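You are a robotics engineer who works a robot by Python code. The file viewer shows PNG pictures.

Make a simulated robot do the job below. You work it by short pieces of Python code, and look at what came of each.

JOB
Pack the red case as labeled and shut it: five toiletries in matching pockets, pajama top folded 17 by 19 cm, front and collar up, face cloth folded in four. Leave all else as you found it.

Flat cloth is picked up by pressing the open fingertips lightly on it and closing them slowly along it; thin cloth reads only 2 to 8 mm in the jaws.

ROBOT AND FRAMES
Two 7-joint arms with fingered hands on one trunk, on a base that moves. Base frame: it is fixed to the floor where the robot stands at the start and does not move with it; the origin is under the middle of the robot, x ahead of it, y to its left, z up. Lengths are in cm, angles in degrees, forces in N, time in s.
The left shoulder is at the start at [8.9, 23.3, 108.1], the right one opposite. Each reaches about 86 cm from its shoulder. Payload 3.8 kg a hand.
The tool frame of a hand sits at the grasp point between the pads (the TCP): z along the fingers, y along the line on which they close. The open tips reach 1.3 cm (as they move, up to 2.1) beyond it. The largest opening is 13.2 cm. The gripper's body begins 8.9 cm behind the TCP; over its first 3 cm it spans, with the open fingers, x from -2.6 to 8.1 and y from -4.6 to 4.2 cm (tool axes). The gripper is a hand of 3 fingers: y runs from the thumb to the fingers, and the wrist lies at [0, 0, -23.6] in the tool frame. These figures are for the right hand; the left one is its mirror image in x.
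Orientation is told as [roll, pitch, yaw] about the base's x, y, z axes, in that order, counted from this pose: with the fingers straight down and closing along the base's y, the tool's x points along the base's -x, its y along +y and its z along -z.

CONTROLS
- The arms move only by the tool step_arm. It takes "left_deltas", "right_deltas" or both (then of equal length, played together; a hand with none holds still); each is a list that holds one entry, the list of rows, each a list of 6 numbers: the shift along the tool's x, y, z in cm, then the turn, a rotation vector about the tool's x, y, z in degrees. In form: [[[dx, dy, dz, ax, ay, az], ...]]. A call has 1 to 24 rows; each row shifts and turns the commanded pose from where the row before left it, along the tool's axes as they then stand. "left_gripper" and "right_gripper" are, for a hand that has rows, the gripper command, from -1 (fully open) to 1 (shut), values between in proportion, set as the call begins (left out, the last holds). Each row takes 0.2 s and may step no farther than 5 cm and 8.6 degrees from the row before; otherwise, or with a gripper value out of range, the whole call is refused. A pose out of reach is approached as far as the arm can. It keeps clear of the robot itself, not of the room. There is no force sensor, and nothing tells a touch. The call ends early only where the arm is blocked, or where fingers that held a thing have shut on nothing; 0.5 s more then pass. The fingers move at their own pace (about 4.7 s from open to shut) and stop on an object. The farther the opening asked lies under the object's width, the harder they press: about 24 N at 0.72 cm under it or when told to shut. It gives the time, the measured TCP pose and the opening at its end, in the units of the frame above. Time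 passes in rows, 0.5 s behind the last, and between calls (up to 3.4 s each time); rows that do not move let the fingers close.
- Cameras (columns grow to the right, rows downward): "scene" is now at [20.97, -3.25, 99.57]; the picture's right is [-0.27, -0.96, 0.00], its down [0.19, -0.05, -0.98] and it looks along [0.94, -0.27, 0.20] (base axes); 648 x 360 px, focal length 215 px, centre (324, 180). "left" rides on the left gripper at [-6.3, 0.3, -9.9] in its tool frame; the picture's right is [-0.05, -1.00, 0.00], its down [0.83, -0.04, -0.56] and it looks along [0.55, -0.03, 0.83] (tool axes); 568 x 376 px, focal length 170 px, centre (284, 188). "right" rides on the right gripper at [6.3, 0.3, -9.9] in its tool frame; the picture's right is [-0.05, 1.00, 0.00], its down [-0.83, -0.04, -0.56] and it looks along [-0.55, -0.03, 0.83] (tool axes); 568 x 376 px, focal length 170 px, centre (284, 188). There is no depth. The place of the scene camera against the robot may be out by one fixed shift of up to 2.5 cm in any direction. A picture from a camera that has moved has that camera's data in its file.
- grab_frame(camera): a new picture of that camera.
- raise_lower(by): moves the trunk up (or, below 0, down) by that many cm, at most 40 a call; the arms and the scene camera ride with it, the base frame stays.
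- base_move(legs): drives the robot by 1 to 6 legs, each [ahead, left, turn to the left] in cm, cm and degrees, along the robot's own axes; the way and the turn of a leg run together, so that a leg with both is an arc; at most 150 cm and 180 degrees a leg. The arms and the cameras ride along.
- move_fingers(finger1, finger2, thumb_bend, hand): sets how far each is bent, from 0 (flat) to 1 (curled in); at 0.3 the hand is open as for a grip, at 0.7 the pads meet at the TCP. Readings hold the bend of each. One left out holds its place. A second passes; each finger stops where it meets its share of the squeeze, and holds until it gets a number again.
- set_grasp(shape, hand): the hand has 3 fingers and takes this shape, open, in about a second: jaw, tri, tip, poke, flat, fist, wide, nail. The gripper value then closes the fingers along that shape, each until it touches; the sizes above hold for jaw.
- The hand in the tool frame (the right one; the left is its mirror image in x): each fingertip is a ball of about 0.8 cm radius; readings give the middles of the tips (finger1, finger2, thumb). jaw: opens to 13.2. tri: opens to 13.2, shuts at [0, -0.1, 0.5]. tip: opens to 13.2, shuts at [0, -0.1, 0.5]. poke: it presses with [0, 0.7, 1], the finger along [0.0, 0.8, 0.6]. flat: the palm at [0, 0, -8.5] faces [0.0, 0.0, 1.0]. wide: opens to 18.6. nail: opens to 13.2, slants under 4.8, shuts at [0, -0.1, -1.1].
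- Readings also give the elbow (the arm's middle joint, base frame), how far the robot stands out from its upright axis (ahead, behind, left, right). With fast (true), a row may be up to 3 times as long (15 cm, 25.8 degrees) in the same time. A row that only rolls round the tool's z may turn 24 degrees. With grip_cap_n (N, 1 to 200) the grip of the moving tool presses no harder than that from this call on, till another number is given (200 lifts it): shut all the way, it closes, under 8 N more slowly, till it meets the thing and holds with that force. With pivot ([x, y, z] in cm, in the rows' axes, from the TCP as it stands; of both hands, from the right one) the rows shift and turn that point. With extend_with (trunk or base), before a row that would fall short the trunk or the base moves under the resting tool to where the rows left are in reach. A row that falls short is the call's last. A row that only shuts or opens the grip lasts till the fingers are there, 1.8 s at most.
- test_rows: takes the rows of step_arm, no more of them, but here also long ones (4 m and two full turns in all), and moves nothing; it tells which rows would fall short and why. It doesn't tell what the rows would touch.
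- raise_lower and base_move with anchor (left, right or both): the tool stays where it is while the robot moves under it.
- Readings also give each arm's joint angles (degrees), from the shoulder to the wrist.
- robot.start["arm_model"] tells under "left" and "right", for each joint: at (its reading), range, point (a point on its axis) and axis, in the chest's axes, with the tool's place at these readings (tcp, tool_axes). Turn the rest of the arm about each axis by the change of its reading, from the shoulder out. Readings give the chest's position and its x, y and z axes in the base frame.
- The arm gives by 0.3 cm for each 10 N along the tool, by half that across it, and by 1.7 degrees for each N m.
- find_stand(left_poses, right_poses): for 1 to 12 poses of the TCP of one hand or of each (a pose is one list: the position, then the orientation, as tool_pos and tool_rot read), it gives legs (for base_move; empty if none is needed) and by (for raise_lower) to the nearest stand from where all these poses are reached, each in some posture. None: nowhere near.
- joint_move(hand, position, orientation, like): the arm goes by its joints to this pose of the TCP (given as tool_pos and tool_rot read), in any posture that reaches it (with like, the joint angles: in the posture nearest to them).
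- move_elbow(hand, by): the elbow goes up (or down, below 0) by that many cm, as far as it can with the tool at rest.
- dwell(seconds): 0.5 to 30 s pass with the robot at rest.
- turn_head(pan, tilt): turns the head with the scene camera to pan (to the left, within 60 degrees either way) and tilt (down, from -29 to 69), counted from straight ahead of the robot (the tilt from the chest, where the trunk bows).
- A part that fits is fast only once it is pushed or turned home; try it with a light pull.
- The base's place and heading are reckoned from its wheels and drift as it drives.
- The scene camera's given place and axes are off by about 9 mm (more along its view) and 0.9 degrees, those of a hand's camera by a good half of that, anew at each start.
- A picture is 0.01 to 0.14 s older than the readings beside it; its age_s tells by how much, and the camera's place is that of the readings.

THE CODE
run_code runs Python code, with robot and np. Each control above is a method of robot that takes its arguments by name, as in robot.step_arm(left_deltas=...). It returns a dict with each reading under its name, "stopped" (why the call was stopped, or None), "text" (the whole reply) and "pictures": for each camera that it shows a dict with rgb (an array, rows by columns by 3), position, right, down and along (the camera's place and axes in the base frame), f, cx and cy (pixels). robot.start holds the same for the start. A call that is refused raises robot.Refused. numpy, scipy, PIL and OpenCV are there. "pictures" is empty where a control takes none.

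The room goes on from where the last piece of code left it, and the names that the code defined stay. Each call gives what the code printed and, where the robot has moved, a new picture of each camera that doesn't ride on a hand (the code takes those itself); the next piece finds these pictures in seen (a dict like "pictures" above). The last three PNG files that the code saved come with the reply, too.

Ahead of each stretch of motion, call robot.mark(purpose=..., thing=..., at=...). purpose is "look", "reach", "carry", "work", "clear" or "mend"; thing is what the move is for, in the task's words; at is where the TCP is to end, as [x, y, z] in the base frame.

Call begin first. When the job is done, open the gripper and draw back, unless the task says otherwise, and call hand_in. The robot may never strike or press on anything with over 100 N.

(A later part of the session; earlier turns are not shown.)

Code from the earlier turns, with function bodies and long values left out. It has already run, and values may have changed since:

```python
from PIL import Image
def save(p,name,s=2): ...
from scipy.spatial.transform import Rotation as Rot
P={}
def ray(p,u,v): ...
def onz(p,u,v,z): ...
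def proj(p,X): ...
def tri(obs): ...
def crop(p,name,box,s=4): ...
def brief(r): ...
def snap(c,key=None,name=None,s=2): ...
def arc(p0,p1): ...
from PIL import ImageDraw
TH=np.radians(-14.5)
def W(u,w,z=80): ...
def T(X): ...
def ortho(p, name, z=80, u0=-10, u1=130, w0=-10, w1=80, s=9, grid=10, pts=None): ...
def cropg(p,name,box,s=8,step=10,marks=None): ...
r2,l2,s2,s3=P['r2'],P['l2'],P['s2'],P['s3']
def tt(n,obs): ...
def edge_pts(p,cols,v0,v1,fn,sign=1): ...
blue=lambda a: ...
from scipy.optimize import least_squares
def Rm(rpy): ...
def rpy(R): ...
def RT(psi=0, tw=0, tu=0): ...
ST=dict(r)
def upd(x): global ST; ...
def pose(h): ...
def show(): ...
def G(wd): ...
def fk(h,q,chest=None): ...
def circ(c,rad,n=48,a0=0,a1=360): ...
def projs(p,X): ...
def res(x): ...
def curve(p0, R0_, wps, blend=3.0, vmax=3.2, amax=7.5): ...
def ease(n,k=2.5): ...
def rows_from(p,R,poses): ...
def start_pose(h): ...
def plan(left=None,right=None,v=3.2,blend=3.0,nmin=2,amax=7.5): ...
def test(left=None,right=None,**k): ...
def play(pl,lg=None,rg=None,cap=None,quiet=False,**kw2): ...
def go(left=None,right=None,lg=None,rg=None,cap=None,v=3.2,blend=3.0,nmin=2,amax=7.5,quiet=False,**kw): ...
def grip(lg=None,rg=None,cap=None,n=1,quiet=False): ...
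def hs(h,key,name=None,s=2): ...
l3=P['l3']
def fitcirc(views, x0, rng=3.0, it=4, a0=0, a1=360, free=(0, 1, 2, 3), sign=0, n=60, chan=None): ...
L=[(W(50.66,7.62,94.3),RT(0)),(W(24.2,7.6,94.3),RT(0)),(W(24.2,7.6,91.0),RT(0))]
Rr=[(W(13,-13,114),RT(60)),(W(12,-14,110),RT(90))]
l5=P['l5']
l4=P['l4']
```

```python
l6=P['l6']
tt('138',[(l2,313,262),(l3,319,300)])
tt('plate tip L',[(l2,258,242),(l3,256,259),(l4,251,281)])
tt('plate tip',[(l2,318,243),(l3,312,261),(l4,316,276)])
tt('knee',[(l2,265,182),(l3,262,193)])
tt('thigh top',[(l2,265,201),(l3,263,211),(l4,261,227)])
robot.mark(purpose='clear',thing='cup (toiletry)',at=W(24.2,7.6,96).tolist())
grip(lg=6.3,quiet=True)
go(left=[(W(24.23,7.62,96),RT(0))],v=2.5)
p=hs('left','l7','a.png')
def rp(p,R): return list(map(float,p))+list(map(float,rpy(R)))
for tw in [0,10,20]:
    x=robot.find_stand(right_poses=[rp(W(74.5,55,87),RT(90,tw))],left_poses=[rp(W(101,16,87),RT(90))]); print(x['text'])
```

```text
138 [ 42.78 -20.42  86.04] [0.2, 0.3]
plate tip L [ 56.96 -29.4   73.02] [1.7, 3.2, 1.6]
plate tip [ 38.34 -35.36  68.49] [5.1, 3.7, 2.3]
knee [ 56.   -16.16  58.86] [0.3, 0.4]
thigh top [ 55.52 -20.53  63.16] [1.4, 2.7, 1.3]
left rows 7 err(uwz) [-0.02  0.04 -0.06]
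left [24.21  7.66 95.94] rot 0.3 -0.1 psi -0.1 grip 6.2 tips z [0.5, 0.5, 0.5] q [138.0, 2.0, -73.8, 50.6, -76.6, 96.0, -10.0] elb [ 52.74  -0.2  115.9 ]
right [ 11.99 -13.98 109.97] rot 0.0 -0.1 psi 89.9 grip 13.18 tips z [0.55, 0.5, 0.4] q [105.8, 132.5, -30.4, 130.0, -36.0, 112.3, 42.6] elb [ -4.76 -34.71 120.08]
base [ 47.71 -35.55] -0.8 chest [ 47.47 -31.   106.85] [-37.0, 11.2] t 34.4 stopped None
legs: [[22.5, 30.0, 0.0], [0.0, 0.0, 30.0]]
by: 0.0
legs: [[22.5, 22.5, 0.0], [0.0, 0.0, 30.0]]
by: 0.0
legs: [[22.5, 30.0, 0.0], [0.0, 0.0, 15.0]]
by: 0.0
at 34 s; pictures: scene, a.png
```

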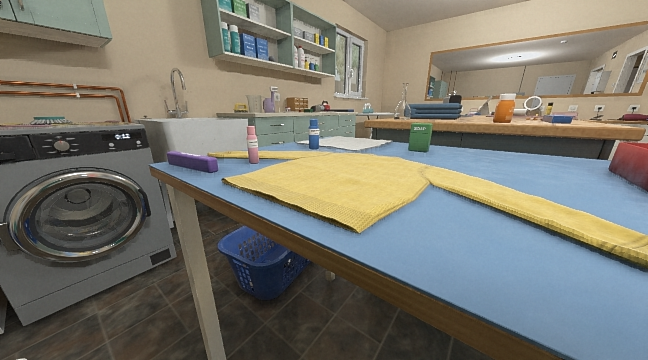

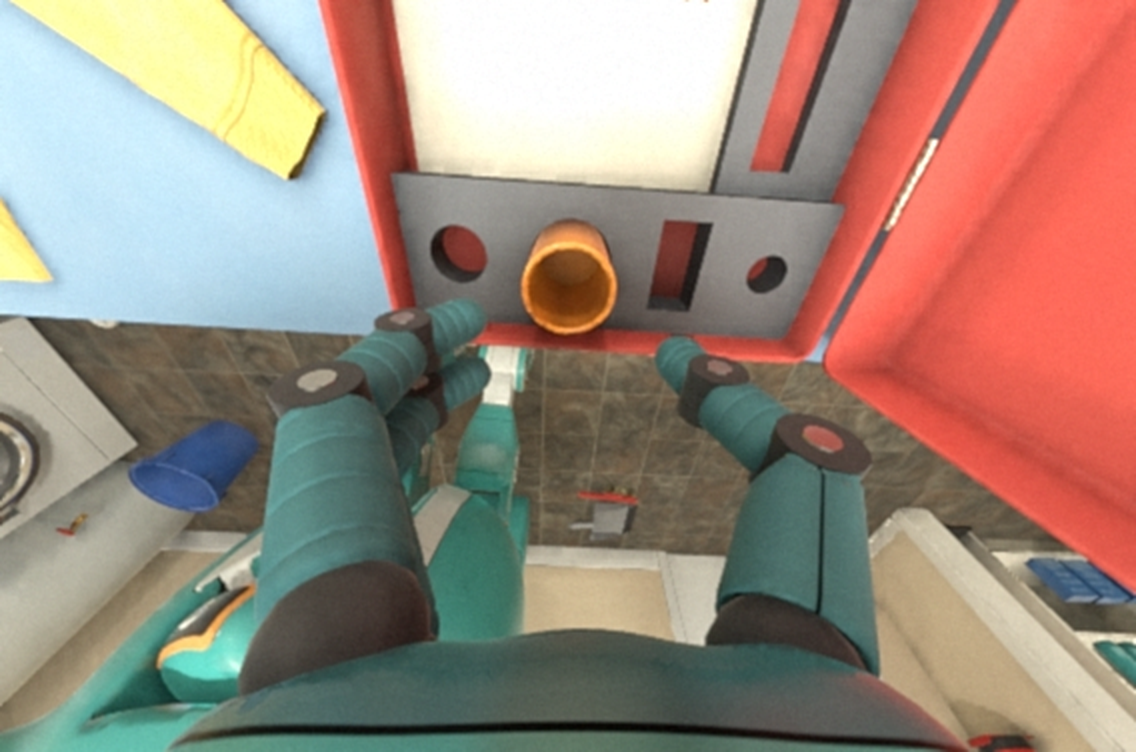

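```python
def drive(u,w,rel=0,via=None,**k):
    cur=list(ST['robot x, y, heading']); legs=[]
    for (a,b,c) in (via or [])+[(u,w,rel)]:
        q=W(a,b); nx=[q[0],q[1],np.degrees(TH)-90+c]; legs.append(arc(np.array(cur),nx)); cur=nx
    x=upd(robot.base_move(legs=legs,**k)); show(); return x
print('basket',T(onz(s3,262,300,0)),T(onz(s3,245,287,0)))
robot.mark(purpose='reach',thing='soap and pink bottle (toiletries)',at=W(74.5,50,97).tolist())
drive(92,-22,10)
upd(robot.turn_head(pan=-8,tilt=15))
snap('scene','s4','a.png'); hs('right','r3','b.png'); hs('left','l8','c.png')
```

```text
basket [132.56  33.74   0.  ] [147.06  33.46   0.  ]
left [77.29 25.08 95.9 ] rot 0.2 0.1 psi 11.6 grip 6.2 tips z [0.5, 0.5, 0.5] q [137.9, 2.0, -73.8, 50.5, -76.5, 95.9, -9.8] elb [103.64  11.73 115.9 ]
right [ 61.07   6.29 109.99] rot 0.0 -0.1 psi 101.3 grip 13.18 tips z [0.55, 0.5, 0.4] q [105.7, 132.5, -30.4, 130.0, -36.0, 112.3, 42.6] elb [ 40.59 -10.81 120.1 ]
base [ 91.54 -21.71] 10.4 chest [ 92.49 -17.42 106.86] [-36.9, 11.2] t 39.0 stopped None
at 41 s; pictures: scene, a.png, b.png, c.png
```

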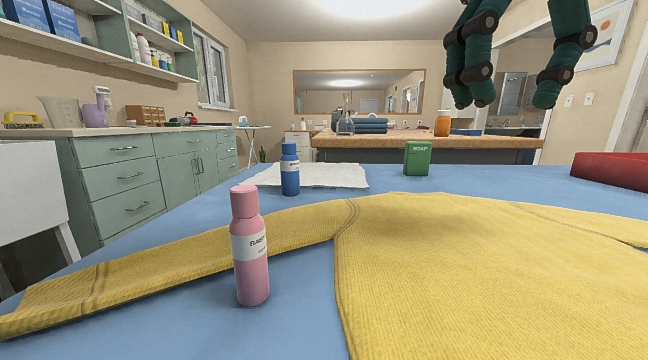

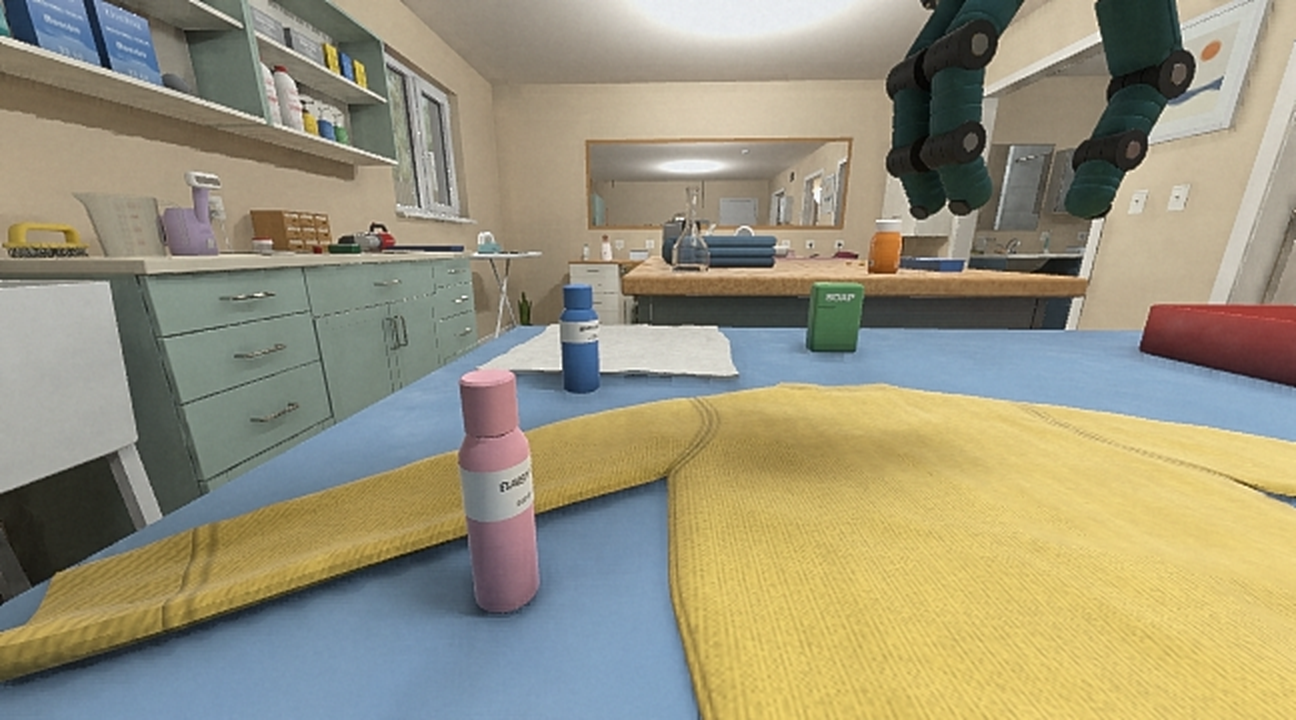

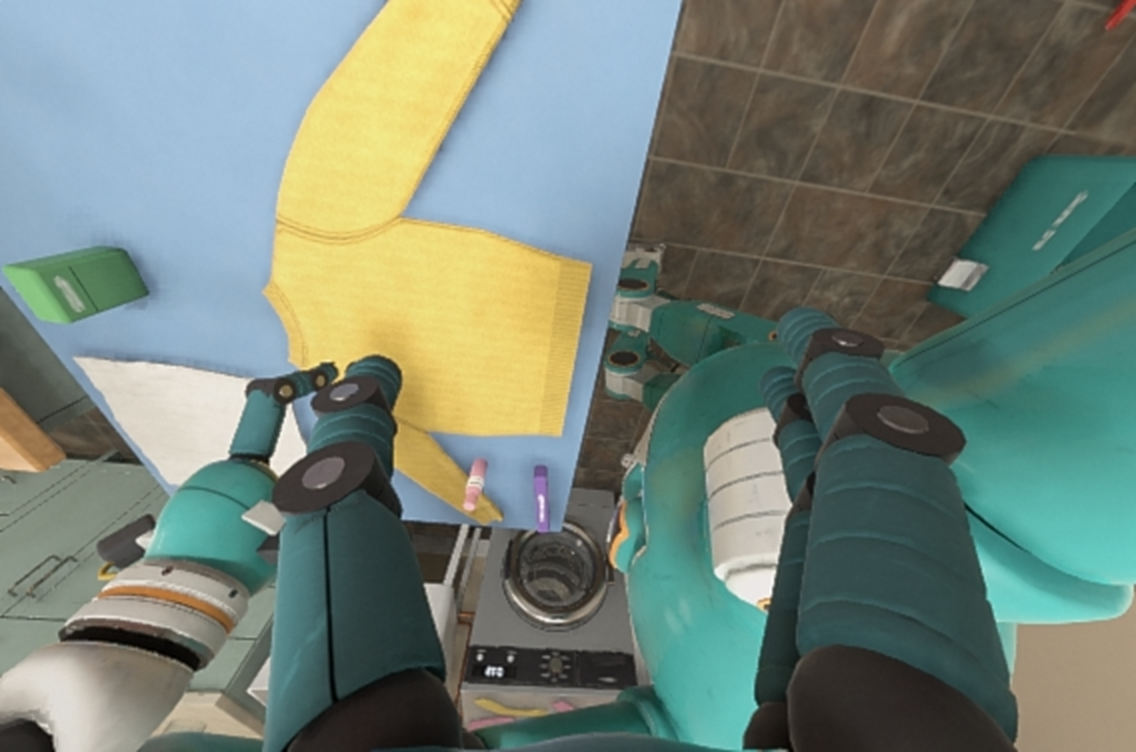

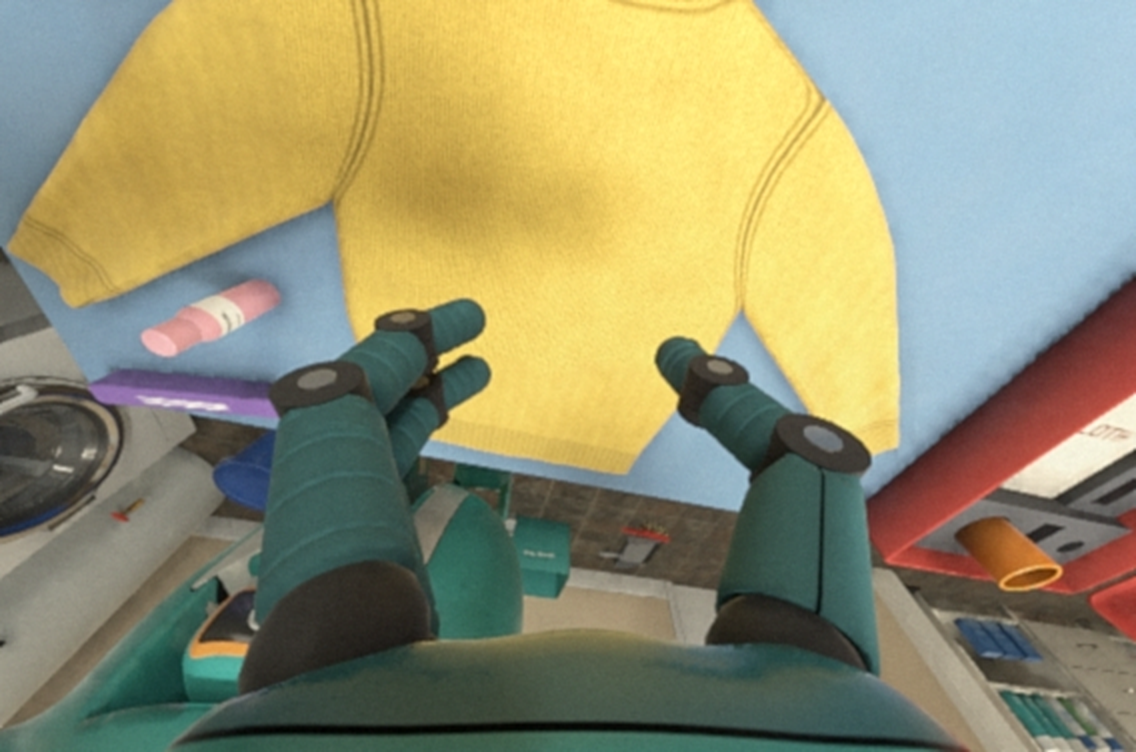

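```python
r3,l8,s4=P['r3'],P['l8'],P['s4']
ortho(r3,'a.png',z=80.3,u0=35,u1=125,w0=-5,w1=75,s=12,grid=5)
ortho(l8,'b.png',z=80.3,u0=25,u1=125,w0=-5,w1=45,s=12,grid=5)
print(T(r3['position']),T(l8['position']),T(s4['position']))
```

```text
[ 54.85   7.15 119.92] [ 78.81  31.11 105.66] [93.97  0.61 93.61]
at 41 s; pictures: a.png, b.png
```

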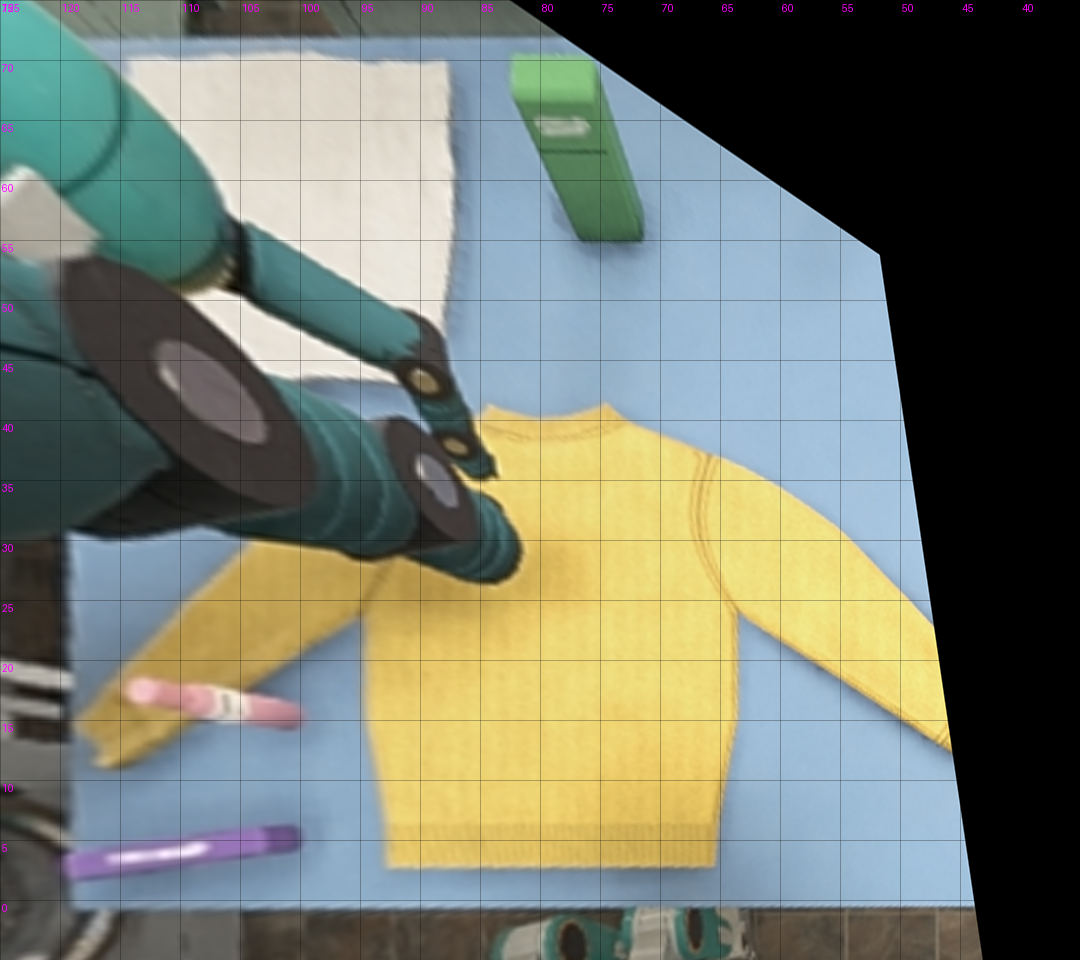

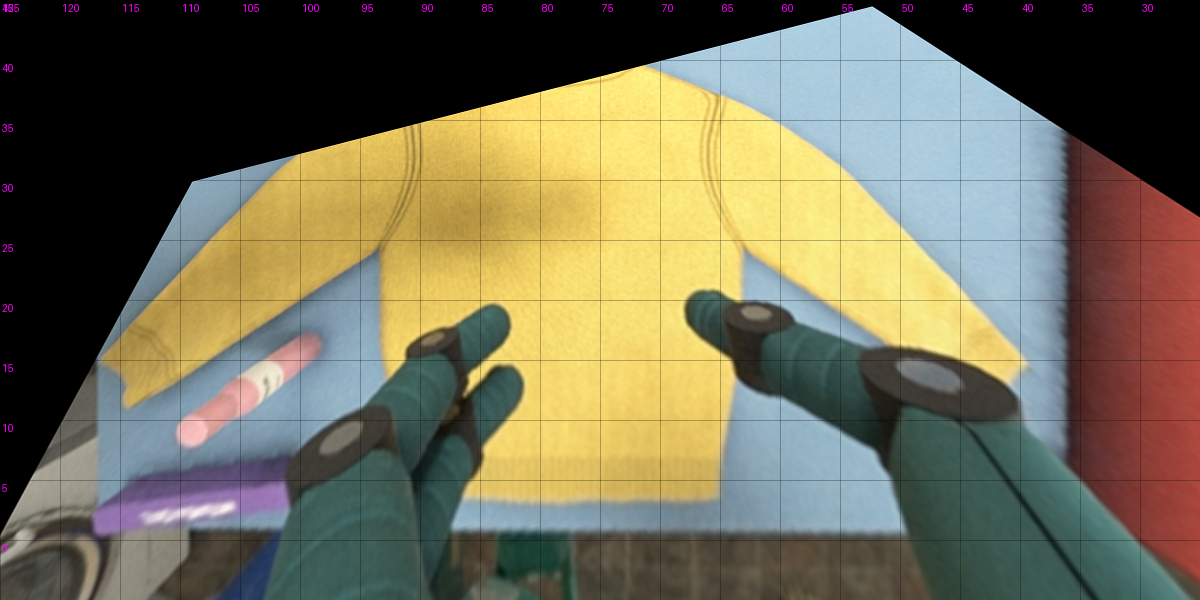

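```python
RS=RT(90,12)
gs=W(74.0,56.3,87.2)
test(right=[(W(68,32,102),RT(90,6)),(gs-RS[:,2]*5.5,RS),(gs,RS)])
test(left=[(W(99.3,16.1,92.5),RT(90)),(W(99.3,16.1,85.6),RT(90))])
```

```text
every row is in reach
every row is in reach
at 41 s; pictures: scene
```

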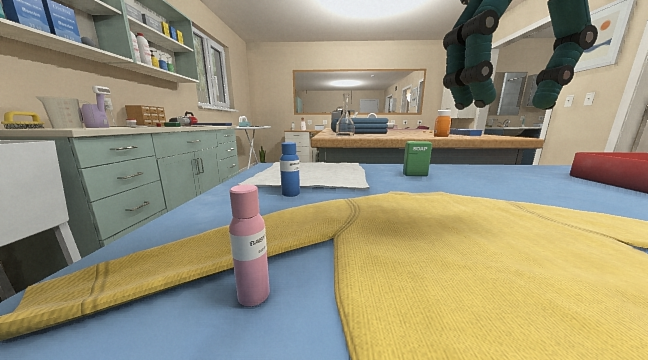

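```python
for tw in [0,4,8]:
    RS=RT(90,tw); print(tw); test(right=[(W(68,32,102),RT(90,tw/2)),(gs-RS[:,2]*5.5,RS),(gs,RS),(gs+[0,0,8],RS)])
```

```text
0
right hand would fall short: row 2, 3, 4 (row 2: the arm is stretched; short by 4.5 cm and 0.0 degrees; no clear posture reaches the last pose from here; it does with the base 10.0 cm ahead and 0.0 to the left; it does with the tool turned by [-29.0, 7.0, 0.0] degrees about the base axes; with extend_with the robot looks for a place from which the rows are in reach)
4
right hand would fall short: row 2, 3, 4 (row 2: the arm would meet the other arm; short by 2.3 cm and 0.0 degrees; no clear posture reaches the last pose from here; it does with the base 10.0 cm ahead and 0.0 to the left; it does with the tool turned by [-29.0, 7.0, 0.0] degrees about the base axes; with extend_with the robot looks for a place from which the rows are in reach)
8
right hand would fall short: row 4 (row 4: the arm would meet the other arm; short by 7.0 cm and 0.0 degrees; no clear posture reaches the last pose from here; it does with the base 10.0 cm ahead and 0.0 to the left; it does with the tool turned by [-15.0, 4.0, 0.0] degrees about the base axes; with extend_with the robot looks for a place from which the rows are in reach)
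at 41 s; pictures: scene
```

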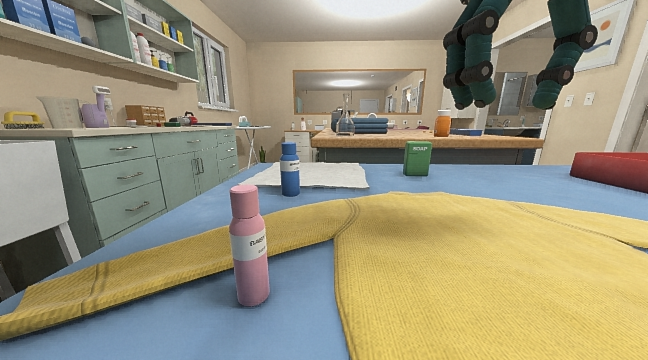

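```python
RS=RT(90,11)
robot.mark(purpose='reach',thing='soap and pink bottle (toiletries)',at=gs.tolist())
go(left=[(W(92,19,95),RT(70)),(W(99.3,16.1,92.0),RT(90))],right=[(W(66,30,103),RT(90,5)),(W(73.5,53,96),RS),(gs-RS[:,2]*5.0,RS)],lg=5.0,rg=5.6,v=3.5,blend=6)
hs('right','r4','a.png'); hs('left','l9','b.png')
```

```text
left rows 19 err(uwz) [ 0.   -0.    0.01]
right rows 19 err(uwz) [ 0.01 -0.05 -0.03]
left [99.3  16.1  92.01] rot 0.0 -0.1 psi 90.0 grip 5.05 tips z [0.49, 0.55, 0.36] q [129.0, 46.7, -78.9, 115.8, -74.0, 85.3, 86.2] elb [128.71  11.24 117.3 ]
right [74.01 55.3  92.08] rot -10.8 -0.1 psi 90.0 grip 5.58 tips z [0.51, 0.42, 0.43] q [111.1, 51.0, -58.1, 41.5, -104.2, 92.1, 24.4] elb [ 64.24  23.15 109.61]
base [ 91.55 -21.7 ] 10.4 chest [ 92.47 -17.43 106.86] [-36.9, 11.2] t 44.8 stopped None
at 45 s; pictures: scene, a.png, b.png
```

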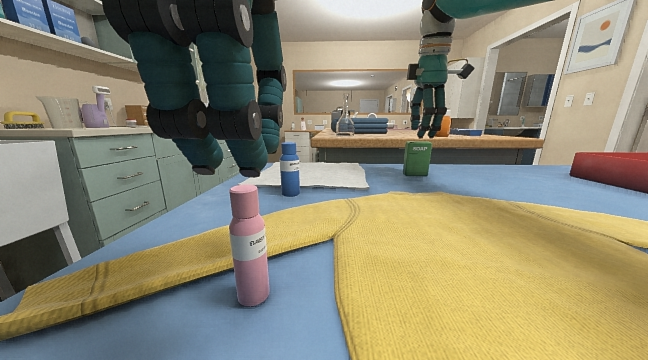

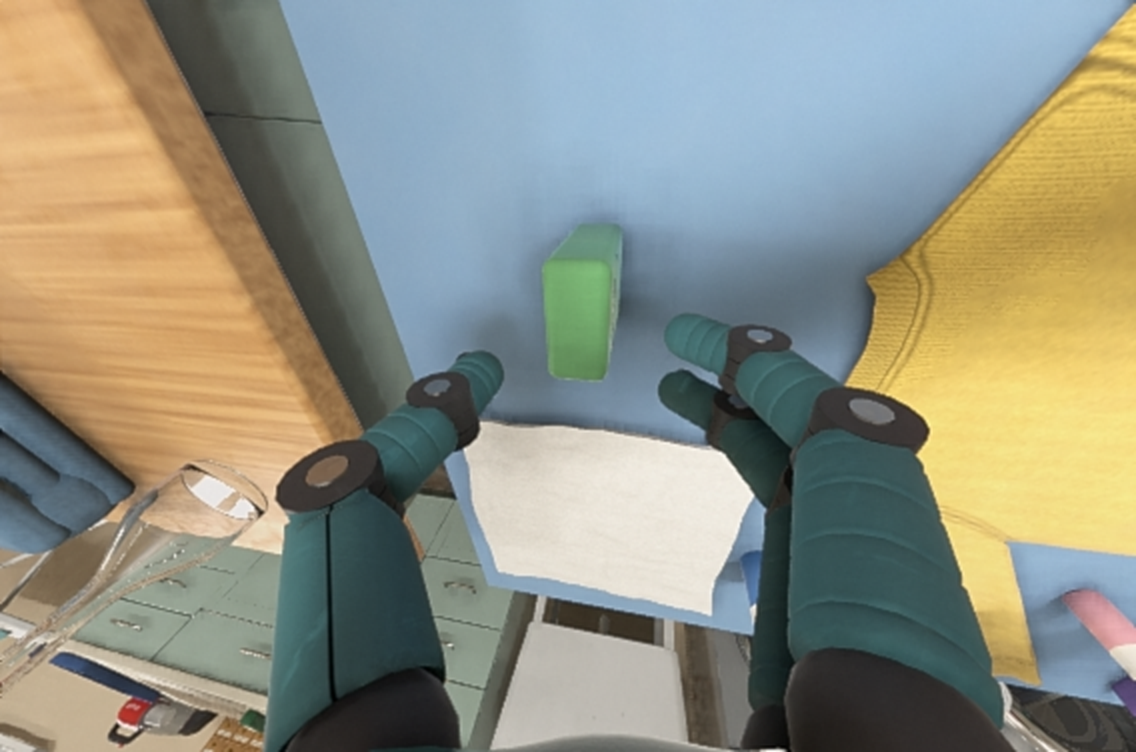

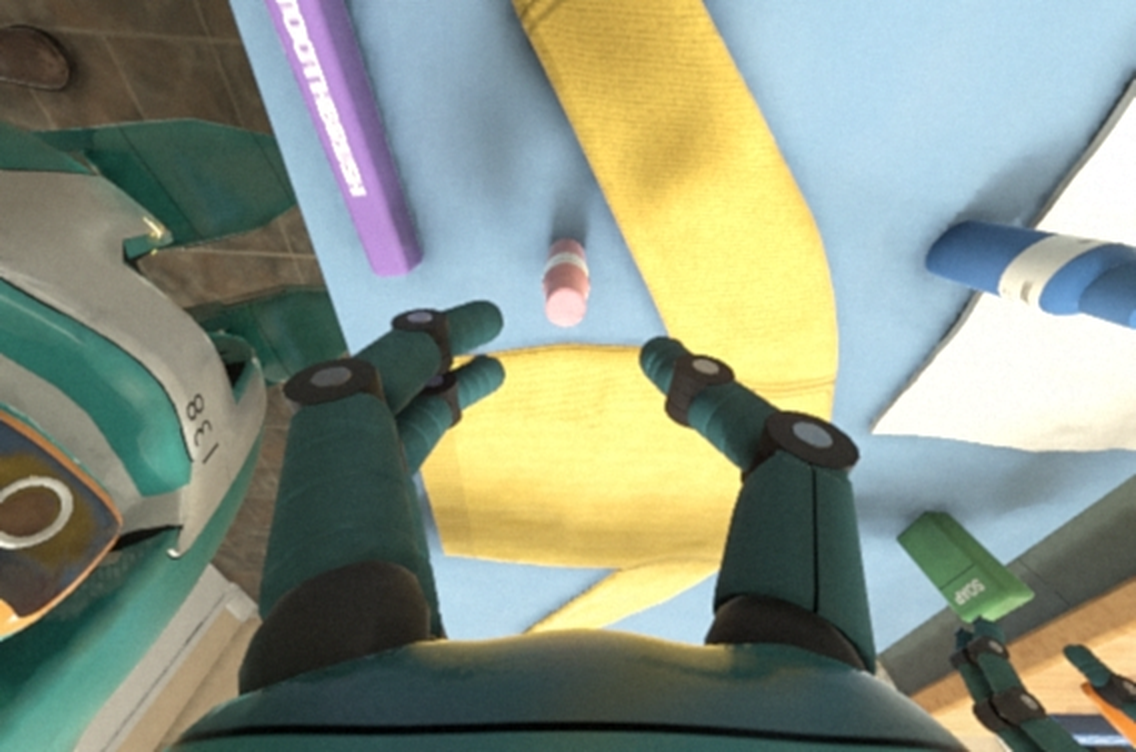

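```python
r4,l9=P['r4'],P['l9']
def tips(h):
    p,R=pose(h); return np.array([p+R@np.array(t) for t in ST[h+'_fingertips']])
def tipmarks(p,h):
    m=[]
    for t in tips(h):
        c=proj(p,t); rr=p['f']*.8/((t-p['position'])@p['along'])
        m+=[c+rr*np.array([np.cos(a),np.sin(a)]) for a in np.linspace(0,6.28,16)]
    return m
def boxpts(c,du,dw,yaw=0):
    a=np.radians(yaw); M=np.array([[np.cos(a),-np.sin(a)],[np.sin(a),np.cos(a)]])
    return np.array([W(*(np.array(c[:2])+M@[sx*du/2,sy*dw/2]),c[2]) for sx,sy in [(-1,-1),(1,-1),(1,1),(-1,1)]])
cropg(r4,'a.png',(210,95,380,220),7,marks=tipmarks(r4,'right')+list(projs(r4,boxpts((74,56.3,88),5.2,2.55)))+list(projs(r4,boxpts((74,56.3,80),5.2,2.55))))
cropg(l9,'b.png',(200,95,370,220),7,marks=tipmarks(l9,'left'))
print('pink cap',fitcirc([l8,l9],[99.3,16.1,88.4,.82],rng=2,it=6))
print('pink foot',fitcirc([l9],[99.3,16.1,80.1,1.05],rng=2,it=6,a0=-70,a1=70,free=(0,1)))
```

```text
pink cap (array([99.22, 16.2 , 88.52,  0.87]), 0.63)
pink foot (array([99.26, 15.93, 80.1 ,  1.05]), 0.67)
at 45 s; pictures: a.png, b.png
```

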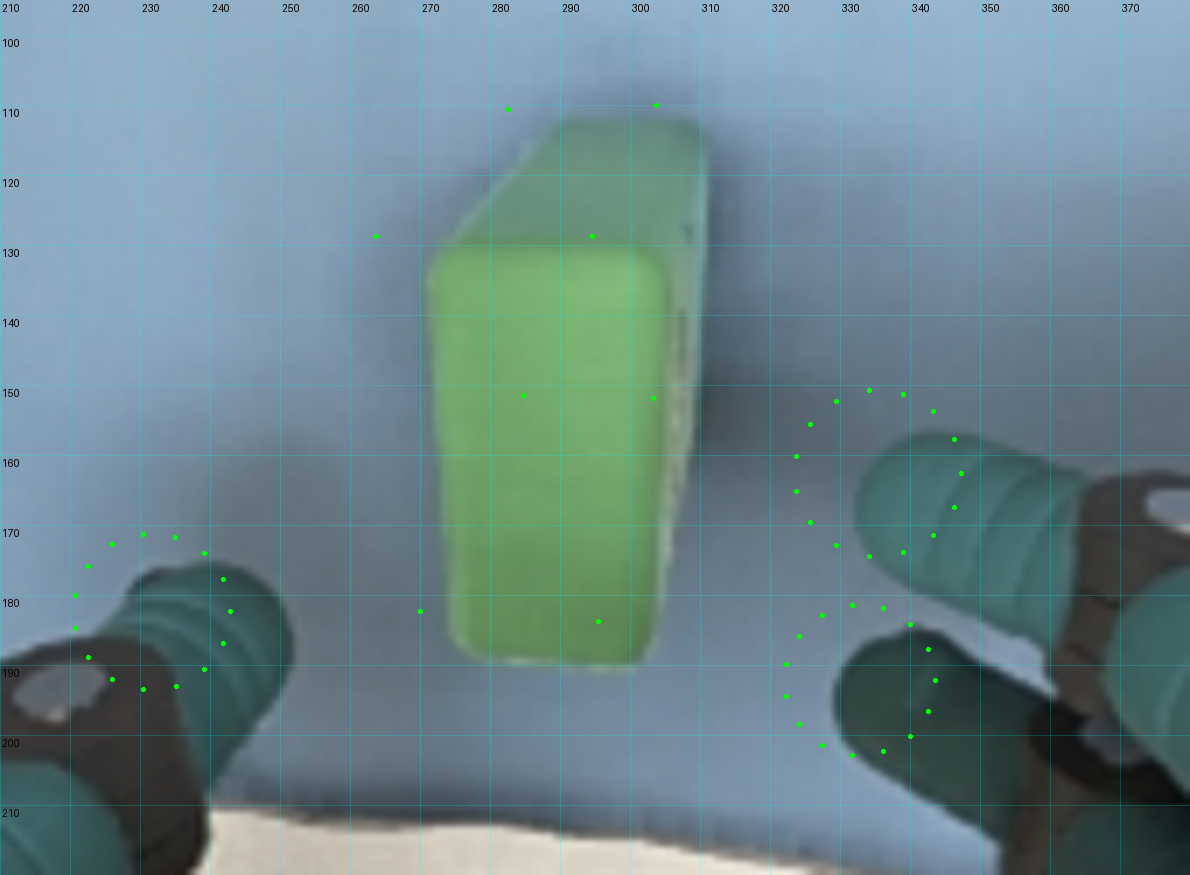

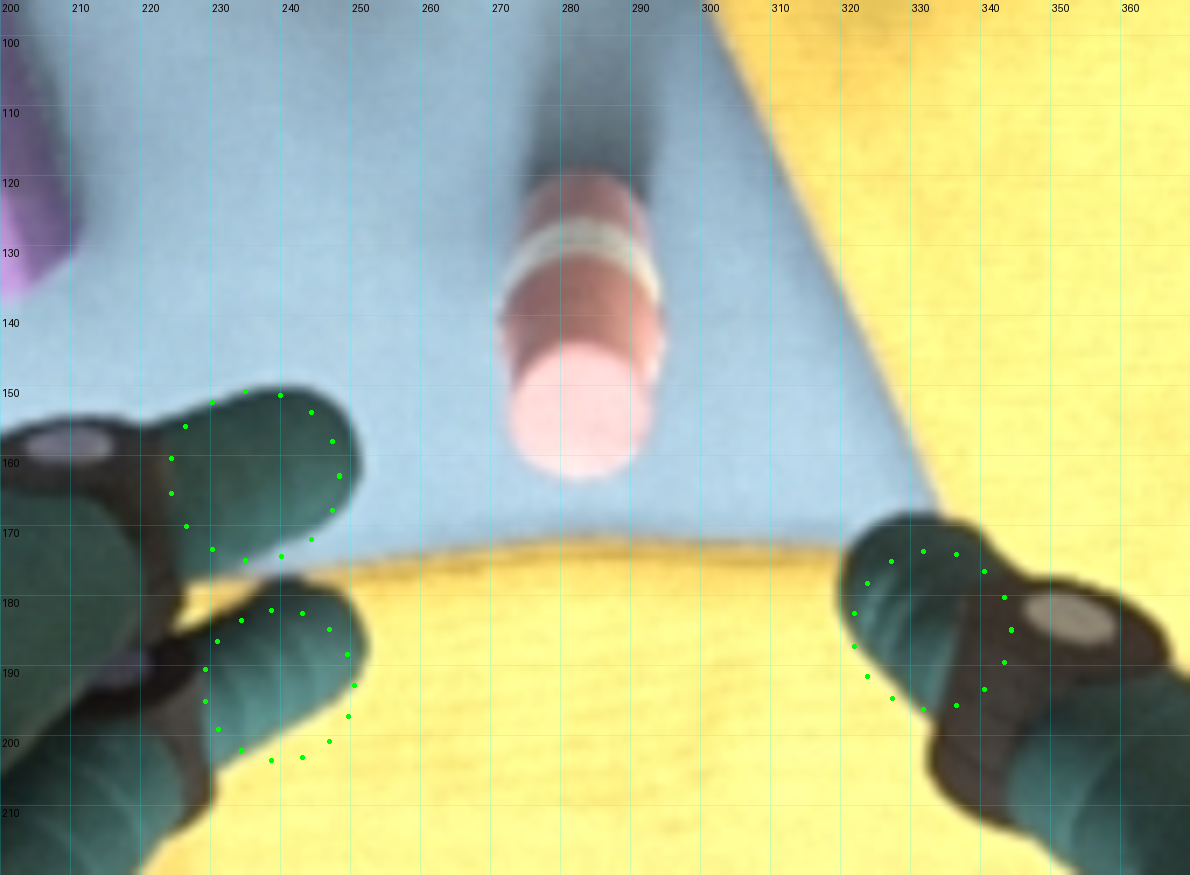

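```python
def sheet(items,name,half=14,s=7,cols=6):
    n=len(items); rows_=-(-n//cols); S=2*half*s
    out=Image.new('RGB',(cols*(S+4),rows_*(S+4)))
    for i,(k,x,y) in enumerate(items):
        x=int(round(x));y=int(round(y))
        im=Image.fromarray(P[k]['rgb']).crop((x-half,y-half,x+half,y+half)).resize((S,S),Image.BICUBIC); d=ImageDraw.Draw(im,'RGBA')
        for t in range(-10,11,5):
            c=(255,0,0,110) if t==0 else (0,0,0,40)
            d.line([((half+t)*s,0),((half+t)*s,S)],fill=c); d.line([(0,(half+t)*s),(S,(half+t)*s)],fill=c)
        d.text((2,2),'%s %d,%d'%(k,x,y),fill=(255,0,255,255)); out.paste(im,((i%cols)*(S+4),(i//cols)*(S+4)))
    out.save(name)
items=[('r2',188,189),('r2',401,166),('r2',391,194),('l2',181,159),('l2',189,187),('l2',385,182),
('r3',201,108),('r3',295,132),('r3',280,218),('r3',131,146),('r3',37,179),('r3',250,259),
('r4',433,138),('r4',504,271),('r4',355,307),('r4',233,211),('r4',244,292),('r4',518,343),
('l8',371,156),('l8',314,237),('l8',166,100),('l8',449,223),('l8',36,154),('l8',3,123),
('l9',305,284),('l9',222,277),('l9',436,216),('l9',334,168),('l9',231,177),('r3',145,181)]
sheet(items,'a.png')
```

```text
at 45 s; pictures: a.png
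```

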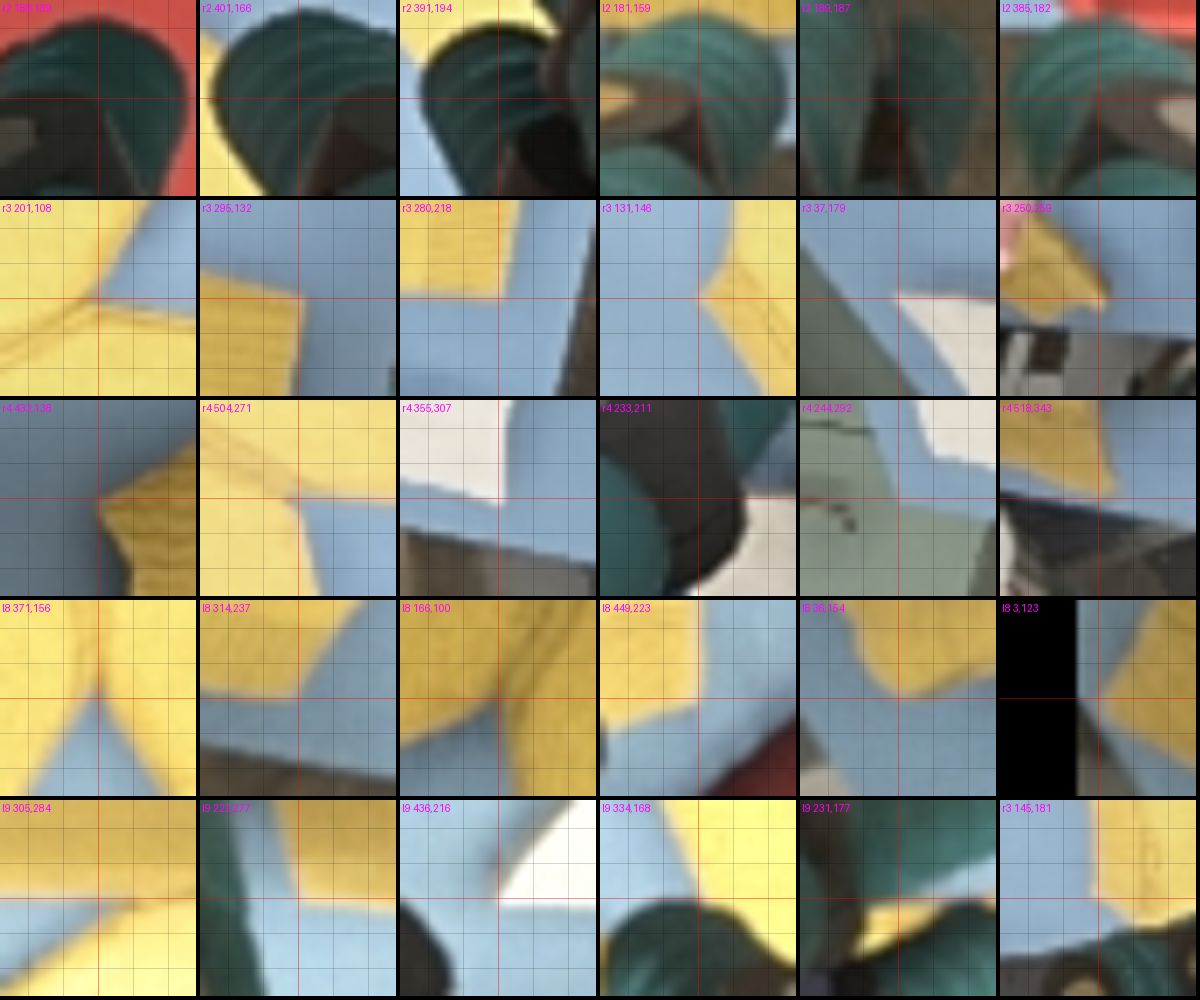

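```python
P['r3']['hand']='right'
RAW={k:dict(v) for k,v in P.items()}
OBS={
'armR':[('r3',200.5,108.5),('l8',371,153.5),('l9',311,284.8)],
'hemR':[('r3',296,131.5),('l8',313.5,237.3),('l9',222.3,277.8)],
'armL':[('r4',503,271),('l8',166,100)],
'colR':[('r3',131,146),('r4',432.8,139)],
'cuffL':[('r3',251,260),('r4',520,342.5),('l8',36.5,154)],
'pink':[('l8',80,171),('l9',282.7,153.7),('r3',234.5,252)],
'cupA':[('r2',413.7,135.7),('l2',281.2,140.8),('l3',283.6,161.5)],
'cuffa':[('r2',363,142),('l2',336.3,105.3),('l3',361.3,110),('l4',383,118.5),('l7',145,90.3)],
'hemA':[('r2',456.5,106),('l2',203.7,149.7),('l4',157.5,183.5),('l7',27,140.5)],
's1':[('r2',277.5,127.8),('l2',476.5,156.5),('l5',331,168.5),('l7',324,154.5)],
's2':[('r2',265.7,128.3),('l2',494.8,156.6),('l5',356,170),('l7',345,155.7)],
's3':[('r2',278.8,149),('l2',503.7,118.7),('l5',342,117.5),('l6',360,129.5),('l7',332.5,110.3)],
's4':[('r2',268.5,149.7),('l2',523.3,119.5),('l5',372.5,118.7),('l6',399,132.5),('l7',356.3,111.3)],
'sm':[('r2',250,140.3),('l2',535.8,140.3),('l5',403.7,149.3),('l6',435.3,168.7),('l7',383.3,137.3)],
'md':[('r2',327,135.4),('l2',407,134.7),('l5',214.5,137.5),('l7',229.3,126.7)],
'sl':[('r2',263.4,157.7),('l2',540,96.7),('l5',395.5,86),('l6',429.5,90.3)],
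}
TIPO=[('r2',[0.02,-7.53,.42],187.5,188.7),('r2',[1.19,7.4,.52],402.8,165.5),('r2',[-1.19,7.4,.5],391.9,194.1),
('l2',[-1.2,7.4,.5],179.5,159.2),('l2',[1.2,7.42,.5],188.5,187.1),('l2',[0,-7.5,.42],385.5,181.8)]
ft=ST['right_fingertips']; TIPO+=[('r4',ft[0],343.5,167.8),('r4',ft[1],340,195.7),('r4',ft[2],240.5,186.5)]
ft=ST['left_fingertips']; TIPO+=[('l9',ft[0],239.5,161.5),('l9',ft[1],241.5,188.3),('l9',ft[2],331,179.5)]
def corr(p,c,vn=None):
    C=np.array([p['right'],p['down'],p['along']]).T
    C2=C@Rot.from_rotvec(c[3:6],degrees=True).as_matrix(); pos=p['position']+C@c[:3]
    if vn is not None:
        Q=Rot.from_rotvec(vn[3:],degrees=True).as_matrix(); C2=Q@C2; pos=pos+vn[:3]
    q=dict(p); q.update(position=pos,right=C2[:,0],down=C2[:,1],along=C2[:,2]); return q
def ba():
    views=sorted({k for o in OBS.values() for k,_,_ in o}); names=list(OBS)
    X0=[tri([(RAW[k],u,v) for k,u,v in OBS[n]])[0] for n in names]
    def un(x): return {'l':x[:6],'r':x[6:12]},x[12:12+6*len(views)].reshape(-1,6),x[12+6*len(views):].reshape(-1,3)
    def rs(x):
        c,vn,X=un(x); cam={k:corr(RAW[k],c[k[0]],vn[i]) for i,k in enumerate(views)}; o=[]
        for n,Xi in zip(names,X):
            for k,u,v in OBS[n]: o+=list((proj(cam[k],Xi)-[u,v])/.7)
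        for k,t,u,v in TIPO: o+=list((proj(corr(RAW[k],c[k[0]]),RAW[k]['tcp']+RAW[k]['R']@np.array(t))-[u,v])/1.2)
        o+=list(x[:12]/np.array([.35,.35,.35,.6,.6,.6]*2)); o+=list((vn/np.array([.12,.12,.12,.15,.15,.15])).ravel())
        return np.array(o)
    s=least_squares(rs,np.concatenate([np.zeros(12+6*len(views)),np.ravel(X0)]),loss='soft_l1',f_scale=1.5)
    c,vn,X=un(s.x); print(c); print('rms',np.sqrt(np.mean(s.fun**2)))
    for k,v in zip(views,vn): print(k,v)
    for n,Xi in zip(names,X): print(n,T(Xi))
    return c
CAL=ba()
```

```text
{'l': array([-0.04,  0.32, -0.66,  0.31, -0.14, -0.23]), 'r': array([-0.38, -0.31, -0.03, -0.11, -0.56, -0.4 ])}
rms 0.5262182892590058
l2 [-0.   -0.02  0.03  0.01  0.07  0.05]
l3 [ 0.05  0.01  0.03 -0.01 -0.02  0.01]
l4 [-0.02 -0.01 -0.03 -0.01  0.03 -0.05]
l5 [ 0.03  0.03  0.01  0.02 -0.01 -0.  ]
l6 [ 0.03  0.04 -0.02  0.01 -0.03 -0.  ]
l7 [ 0.02 -0.01 -0.03 -0.   -0.05  0.07]
l8 [ 0.1  -0.06  0.05 -0.04 -0.15 -0.03]
l9 [-0.02 -0.13 -0.02 -0.06  0.    0.05]
r2 [-0.14 -0.06  0.   -0.07  0.13 -0.17]
r3 [-0.03  0.06  0.02  0.07  0.03 -0.04]
r4 [-0.04  0.12 -0.04  0.02  0.1   0.26]
armR [63.27 24.6  80.61]
hemR [65.14  3.48 80.55]
armL [94.01 24.47 80.88]
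colR [73.87 41.73 81.07]
cuffL [113.68  11.75  82.04]
pink [100.14  15.94  88.78]
cupA [50.79  7.89 88.02]
cuffa [42.58 11.42 81.32]
hemA [64.46  3.38 80.56]
s1 [18.61  4.96 83.54]
s2 [15.62  4.98 83.6 ]
s3 [18.69 10.75 83.71]
s4 [15.68 10.74 83.7 ]
sm [11.14  7.81 83.61]
md [31.61  8.01 83.54]
sl [13.68 13.57 82.18]
at 45 s; pictures: none, as the robot has not moved
```

```python
def hs(h,key,name=None,s=2):
    p=snap(h,None,name,s); p['tcp'],p['R']=pose(h); p['hand']=h; p['base']=list(ST['robot x, y, heading'])
    RAW[key]=dict(p); P[key]=corr(p,CAL[h[0]]); return P[key]
for k in RAW:
    if k[0] in 'lr': P[k]=corr(RAW[k],CAL[k[0]])
r3,r4,l8,l9=P['r3'],P['r4'],P['l8'],P['l9']
print('pink cap',fitcirc([l8,l9],[99.3,16.1,88.8,.82],rng=2,it=6))
print('pink cap l9',fitcirc([l9],[99.3,16.1,88.8,.85],rng=2,it=6,free=(0,1,3)))
for z in [80.2,80.6]: print('pink foot',fitcirc([l9],[99.3,16.1,z,1.05],rng=2,it=6,a0=-70,a1=70,free=(0,1)))
for z in [88,88.5]:
    print(z,[T(onz(r4,*q,z))[:2] for q in [(270.8,130),(305.5,130),(303.5,191),(274.5,189)]])
print([T(onz(r4,*q,80.5))[:2] for q in [(288,112),(311,112)]])
ortho(r3,'a.png',z=88.3,u0=64,u1=84,w0=46,w1=66,s=30,grid=2)
ortho(r4,'b.png',z=88.3,u0=64,u1=84,w0=46,w1=66,s=30,grid=2)
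```

```text
pink cap (array([99.43, 16.25, 89.23,  0.88]), 0.67)
pink cap l9 (array([99.38, 16.08, 88.8 ,  1.06]), 0.82)
pink foot (array([99.32, 15.8 , 80.2 ,  1.05]), 0.63)
pink foot (array([99.42, 15.8 , 80.6 ,  1.05]), 0.67)
88 [array([71.21, 57.54]), array([71.21, 54.7 ]), array([77.07, 54.79]), array([77.08, 57.73])]
88.5 [array([71.07, 57.39]), array([71.07, 54.66]), array([76.72, 54.74]), array([76.73, 57.57])]
[array([71.21, 57.47]), array([71.26, 54.79])]
at 45 s; pictures: a.png, b.png
```

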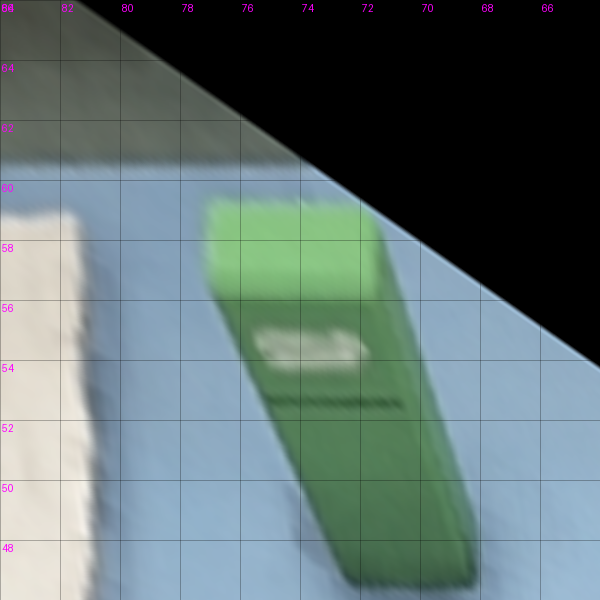

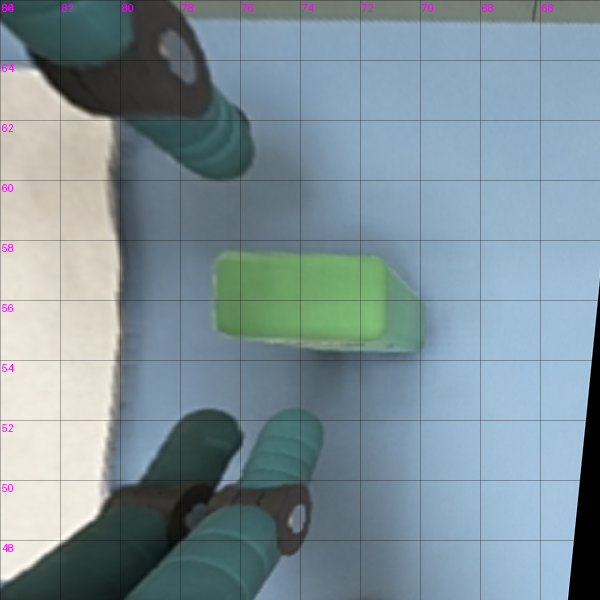

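```python
RS=RT(89,11)
gs=W(73.7,56.0,88.0)
robot.mark(purpose='reach',thing='soap and pink bottle (toiletries)',at=gs.tolist())
go(left=[(W(99.4,15.95,86.2),RT(90))],right=[(gs,RS)],lg=3.8,rg=4.3,v=1.5)
hs('right','r5');hs('left','l10')
grip(lg=0,rg=0,cap=8,n=4)
print(ST['left_fingertips'],ST['right_fingertips'])
hs('right','r6','a.png'); hs('left','l11','b.png')
```

```text
left rows 7 err(uwz) [-0.03  0.02  0.01]
right rows 7 err(uwz) [ 0.02  0.1  -0.05]
left [99.37 15.97 86.21] rot 0.0 -0.1 psi 90.0 grip 3.72 tips z [0.48, 0.53, 0.36] q [124.4, 45.0, -84.0, 117.6, -81.2, 80.2, 88.1] elb [128.63  12.06 114.5 ]
right [73.72 56.1  87.95] rot -11.2 -0.2 psi 89.0 grip 4.28 tips z [0.44, 0.54, 0.35] q [107.7, 49.6, -58.6, 40.0, -104.9, 87.5, 24.7] elb [ 64.4   23.31 107.62]
base [ 91.55 -21.7 ] 10.4 chest [ 92.48 -17.43 106.89] [-36.9, 11.2] t 46.7 stopped None
left [99.38 15.97 86.19] rot 0.0 -0.1 psi 90.0 grip 1.27 tips z [0.5, 0.41, 0.32] q [124.4, 45.0, -84.0, 117.7, -81.3, 80.2, 88.1] elb [128.63  12.06 114.5 ]
right [73.73 56.11 87.98] rot -11.2 -0.2 psi 89.0 grip 2.64 tips z [0.5, 0.51, 0.37] q [107.7, 49.6, -58.6, 40.1, -104.8, 87.5, 24.7] elb [ 64.39  23.31 107.69]
base [ 91.55 -21.7 ] 10.4 chest [ 92.47 -17.43 106.88] [-36.9, 11.2] t 49.0 stopped None
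[[-1.19, 1.72, 0.5], [1.14, 0.29, 0.41], [-0.02, -1.6, 0.32]] [[1.17, 2.08, 0.5], [-1.21, 2.12, 0.51], [-0.04, -2.11, 0.37]]
at 49 s; pictures: scene, a.png, b.png
```

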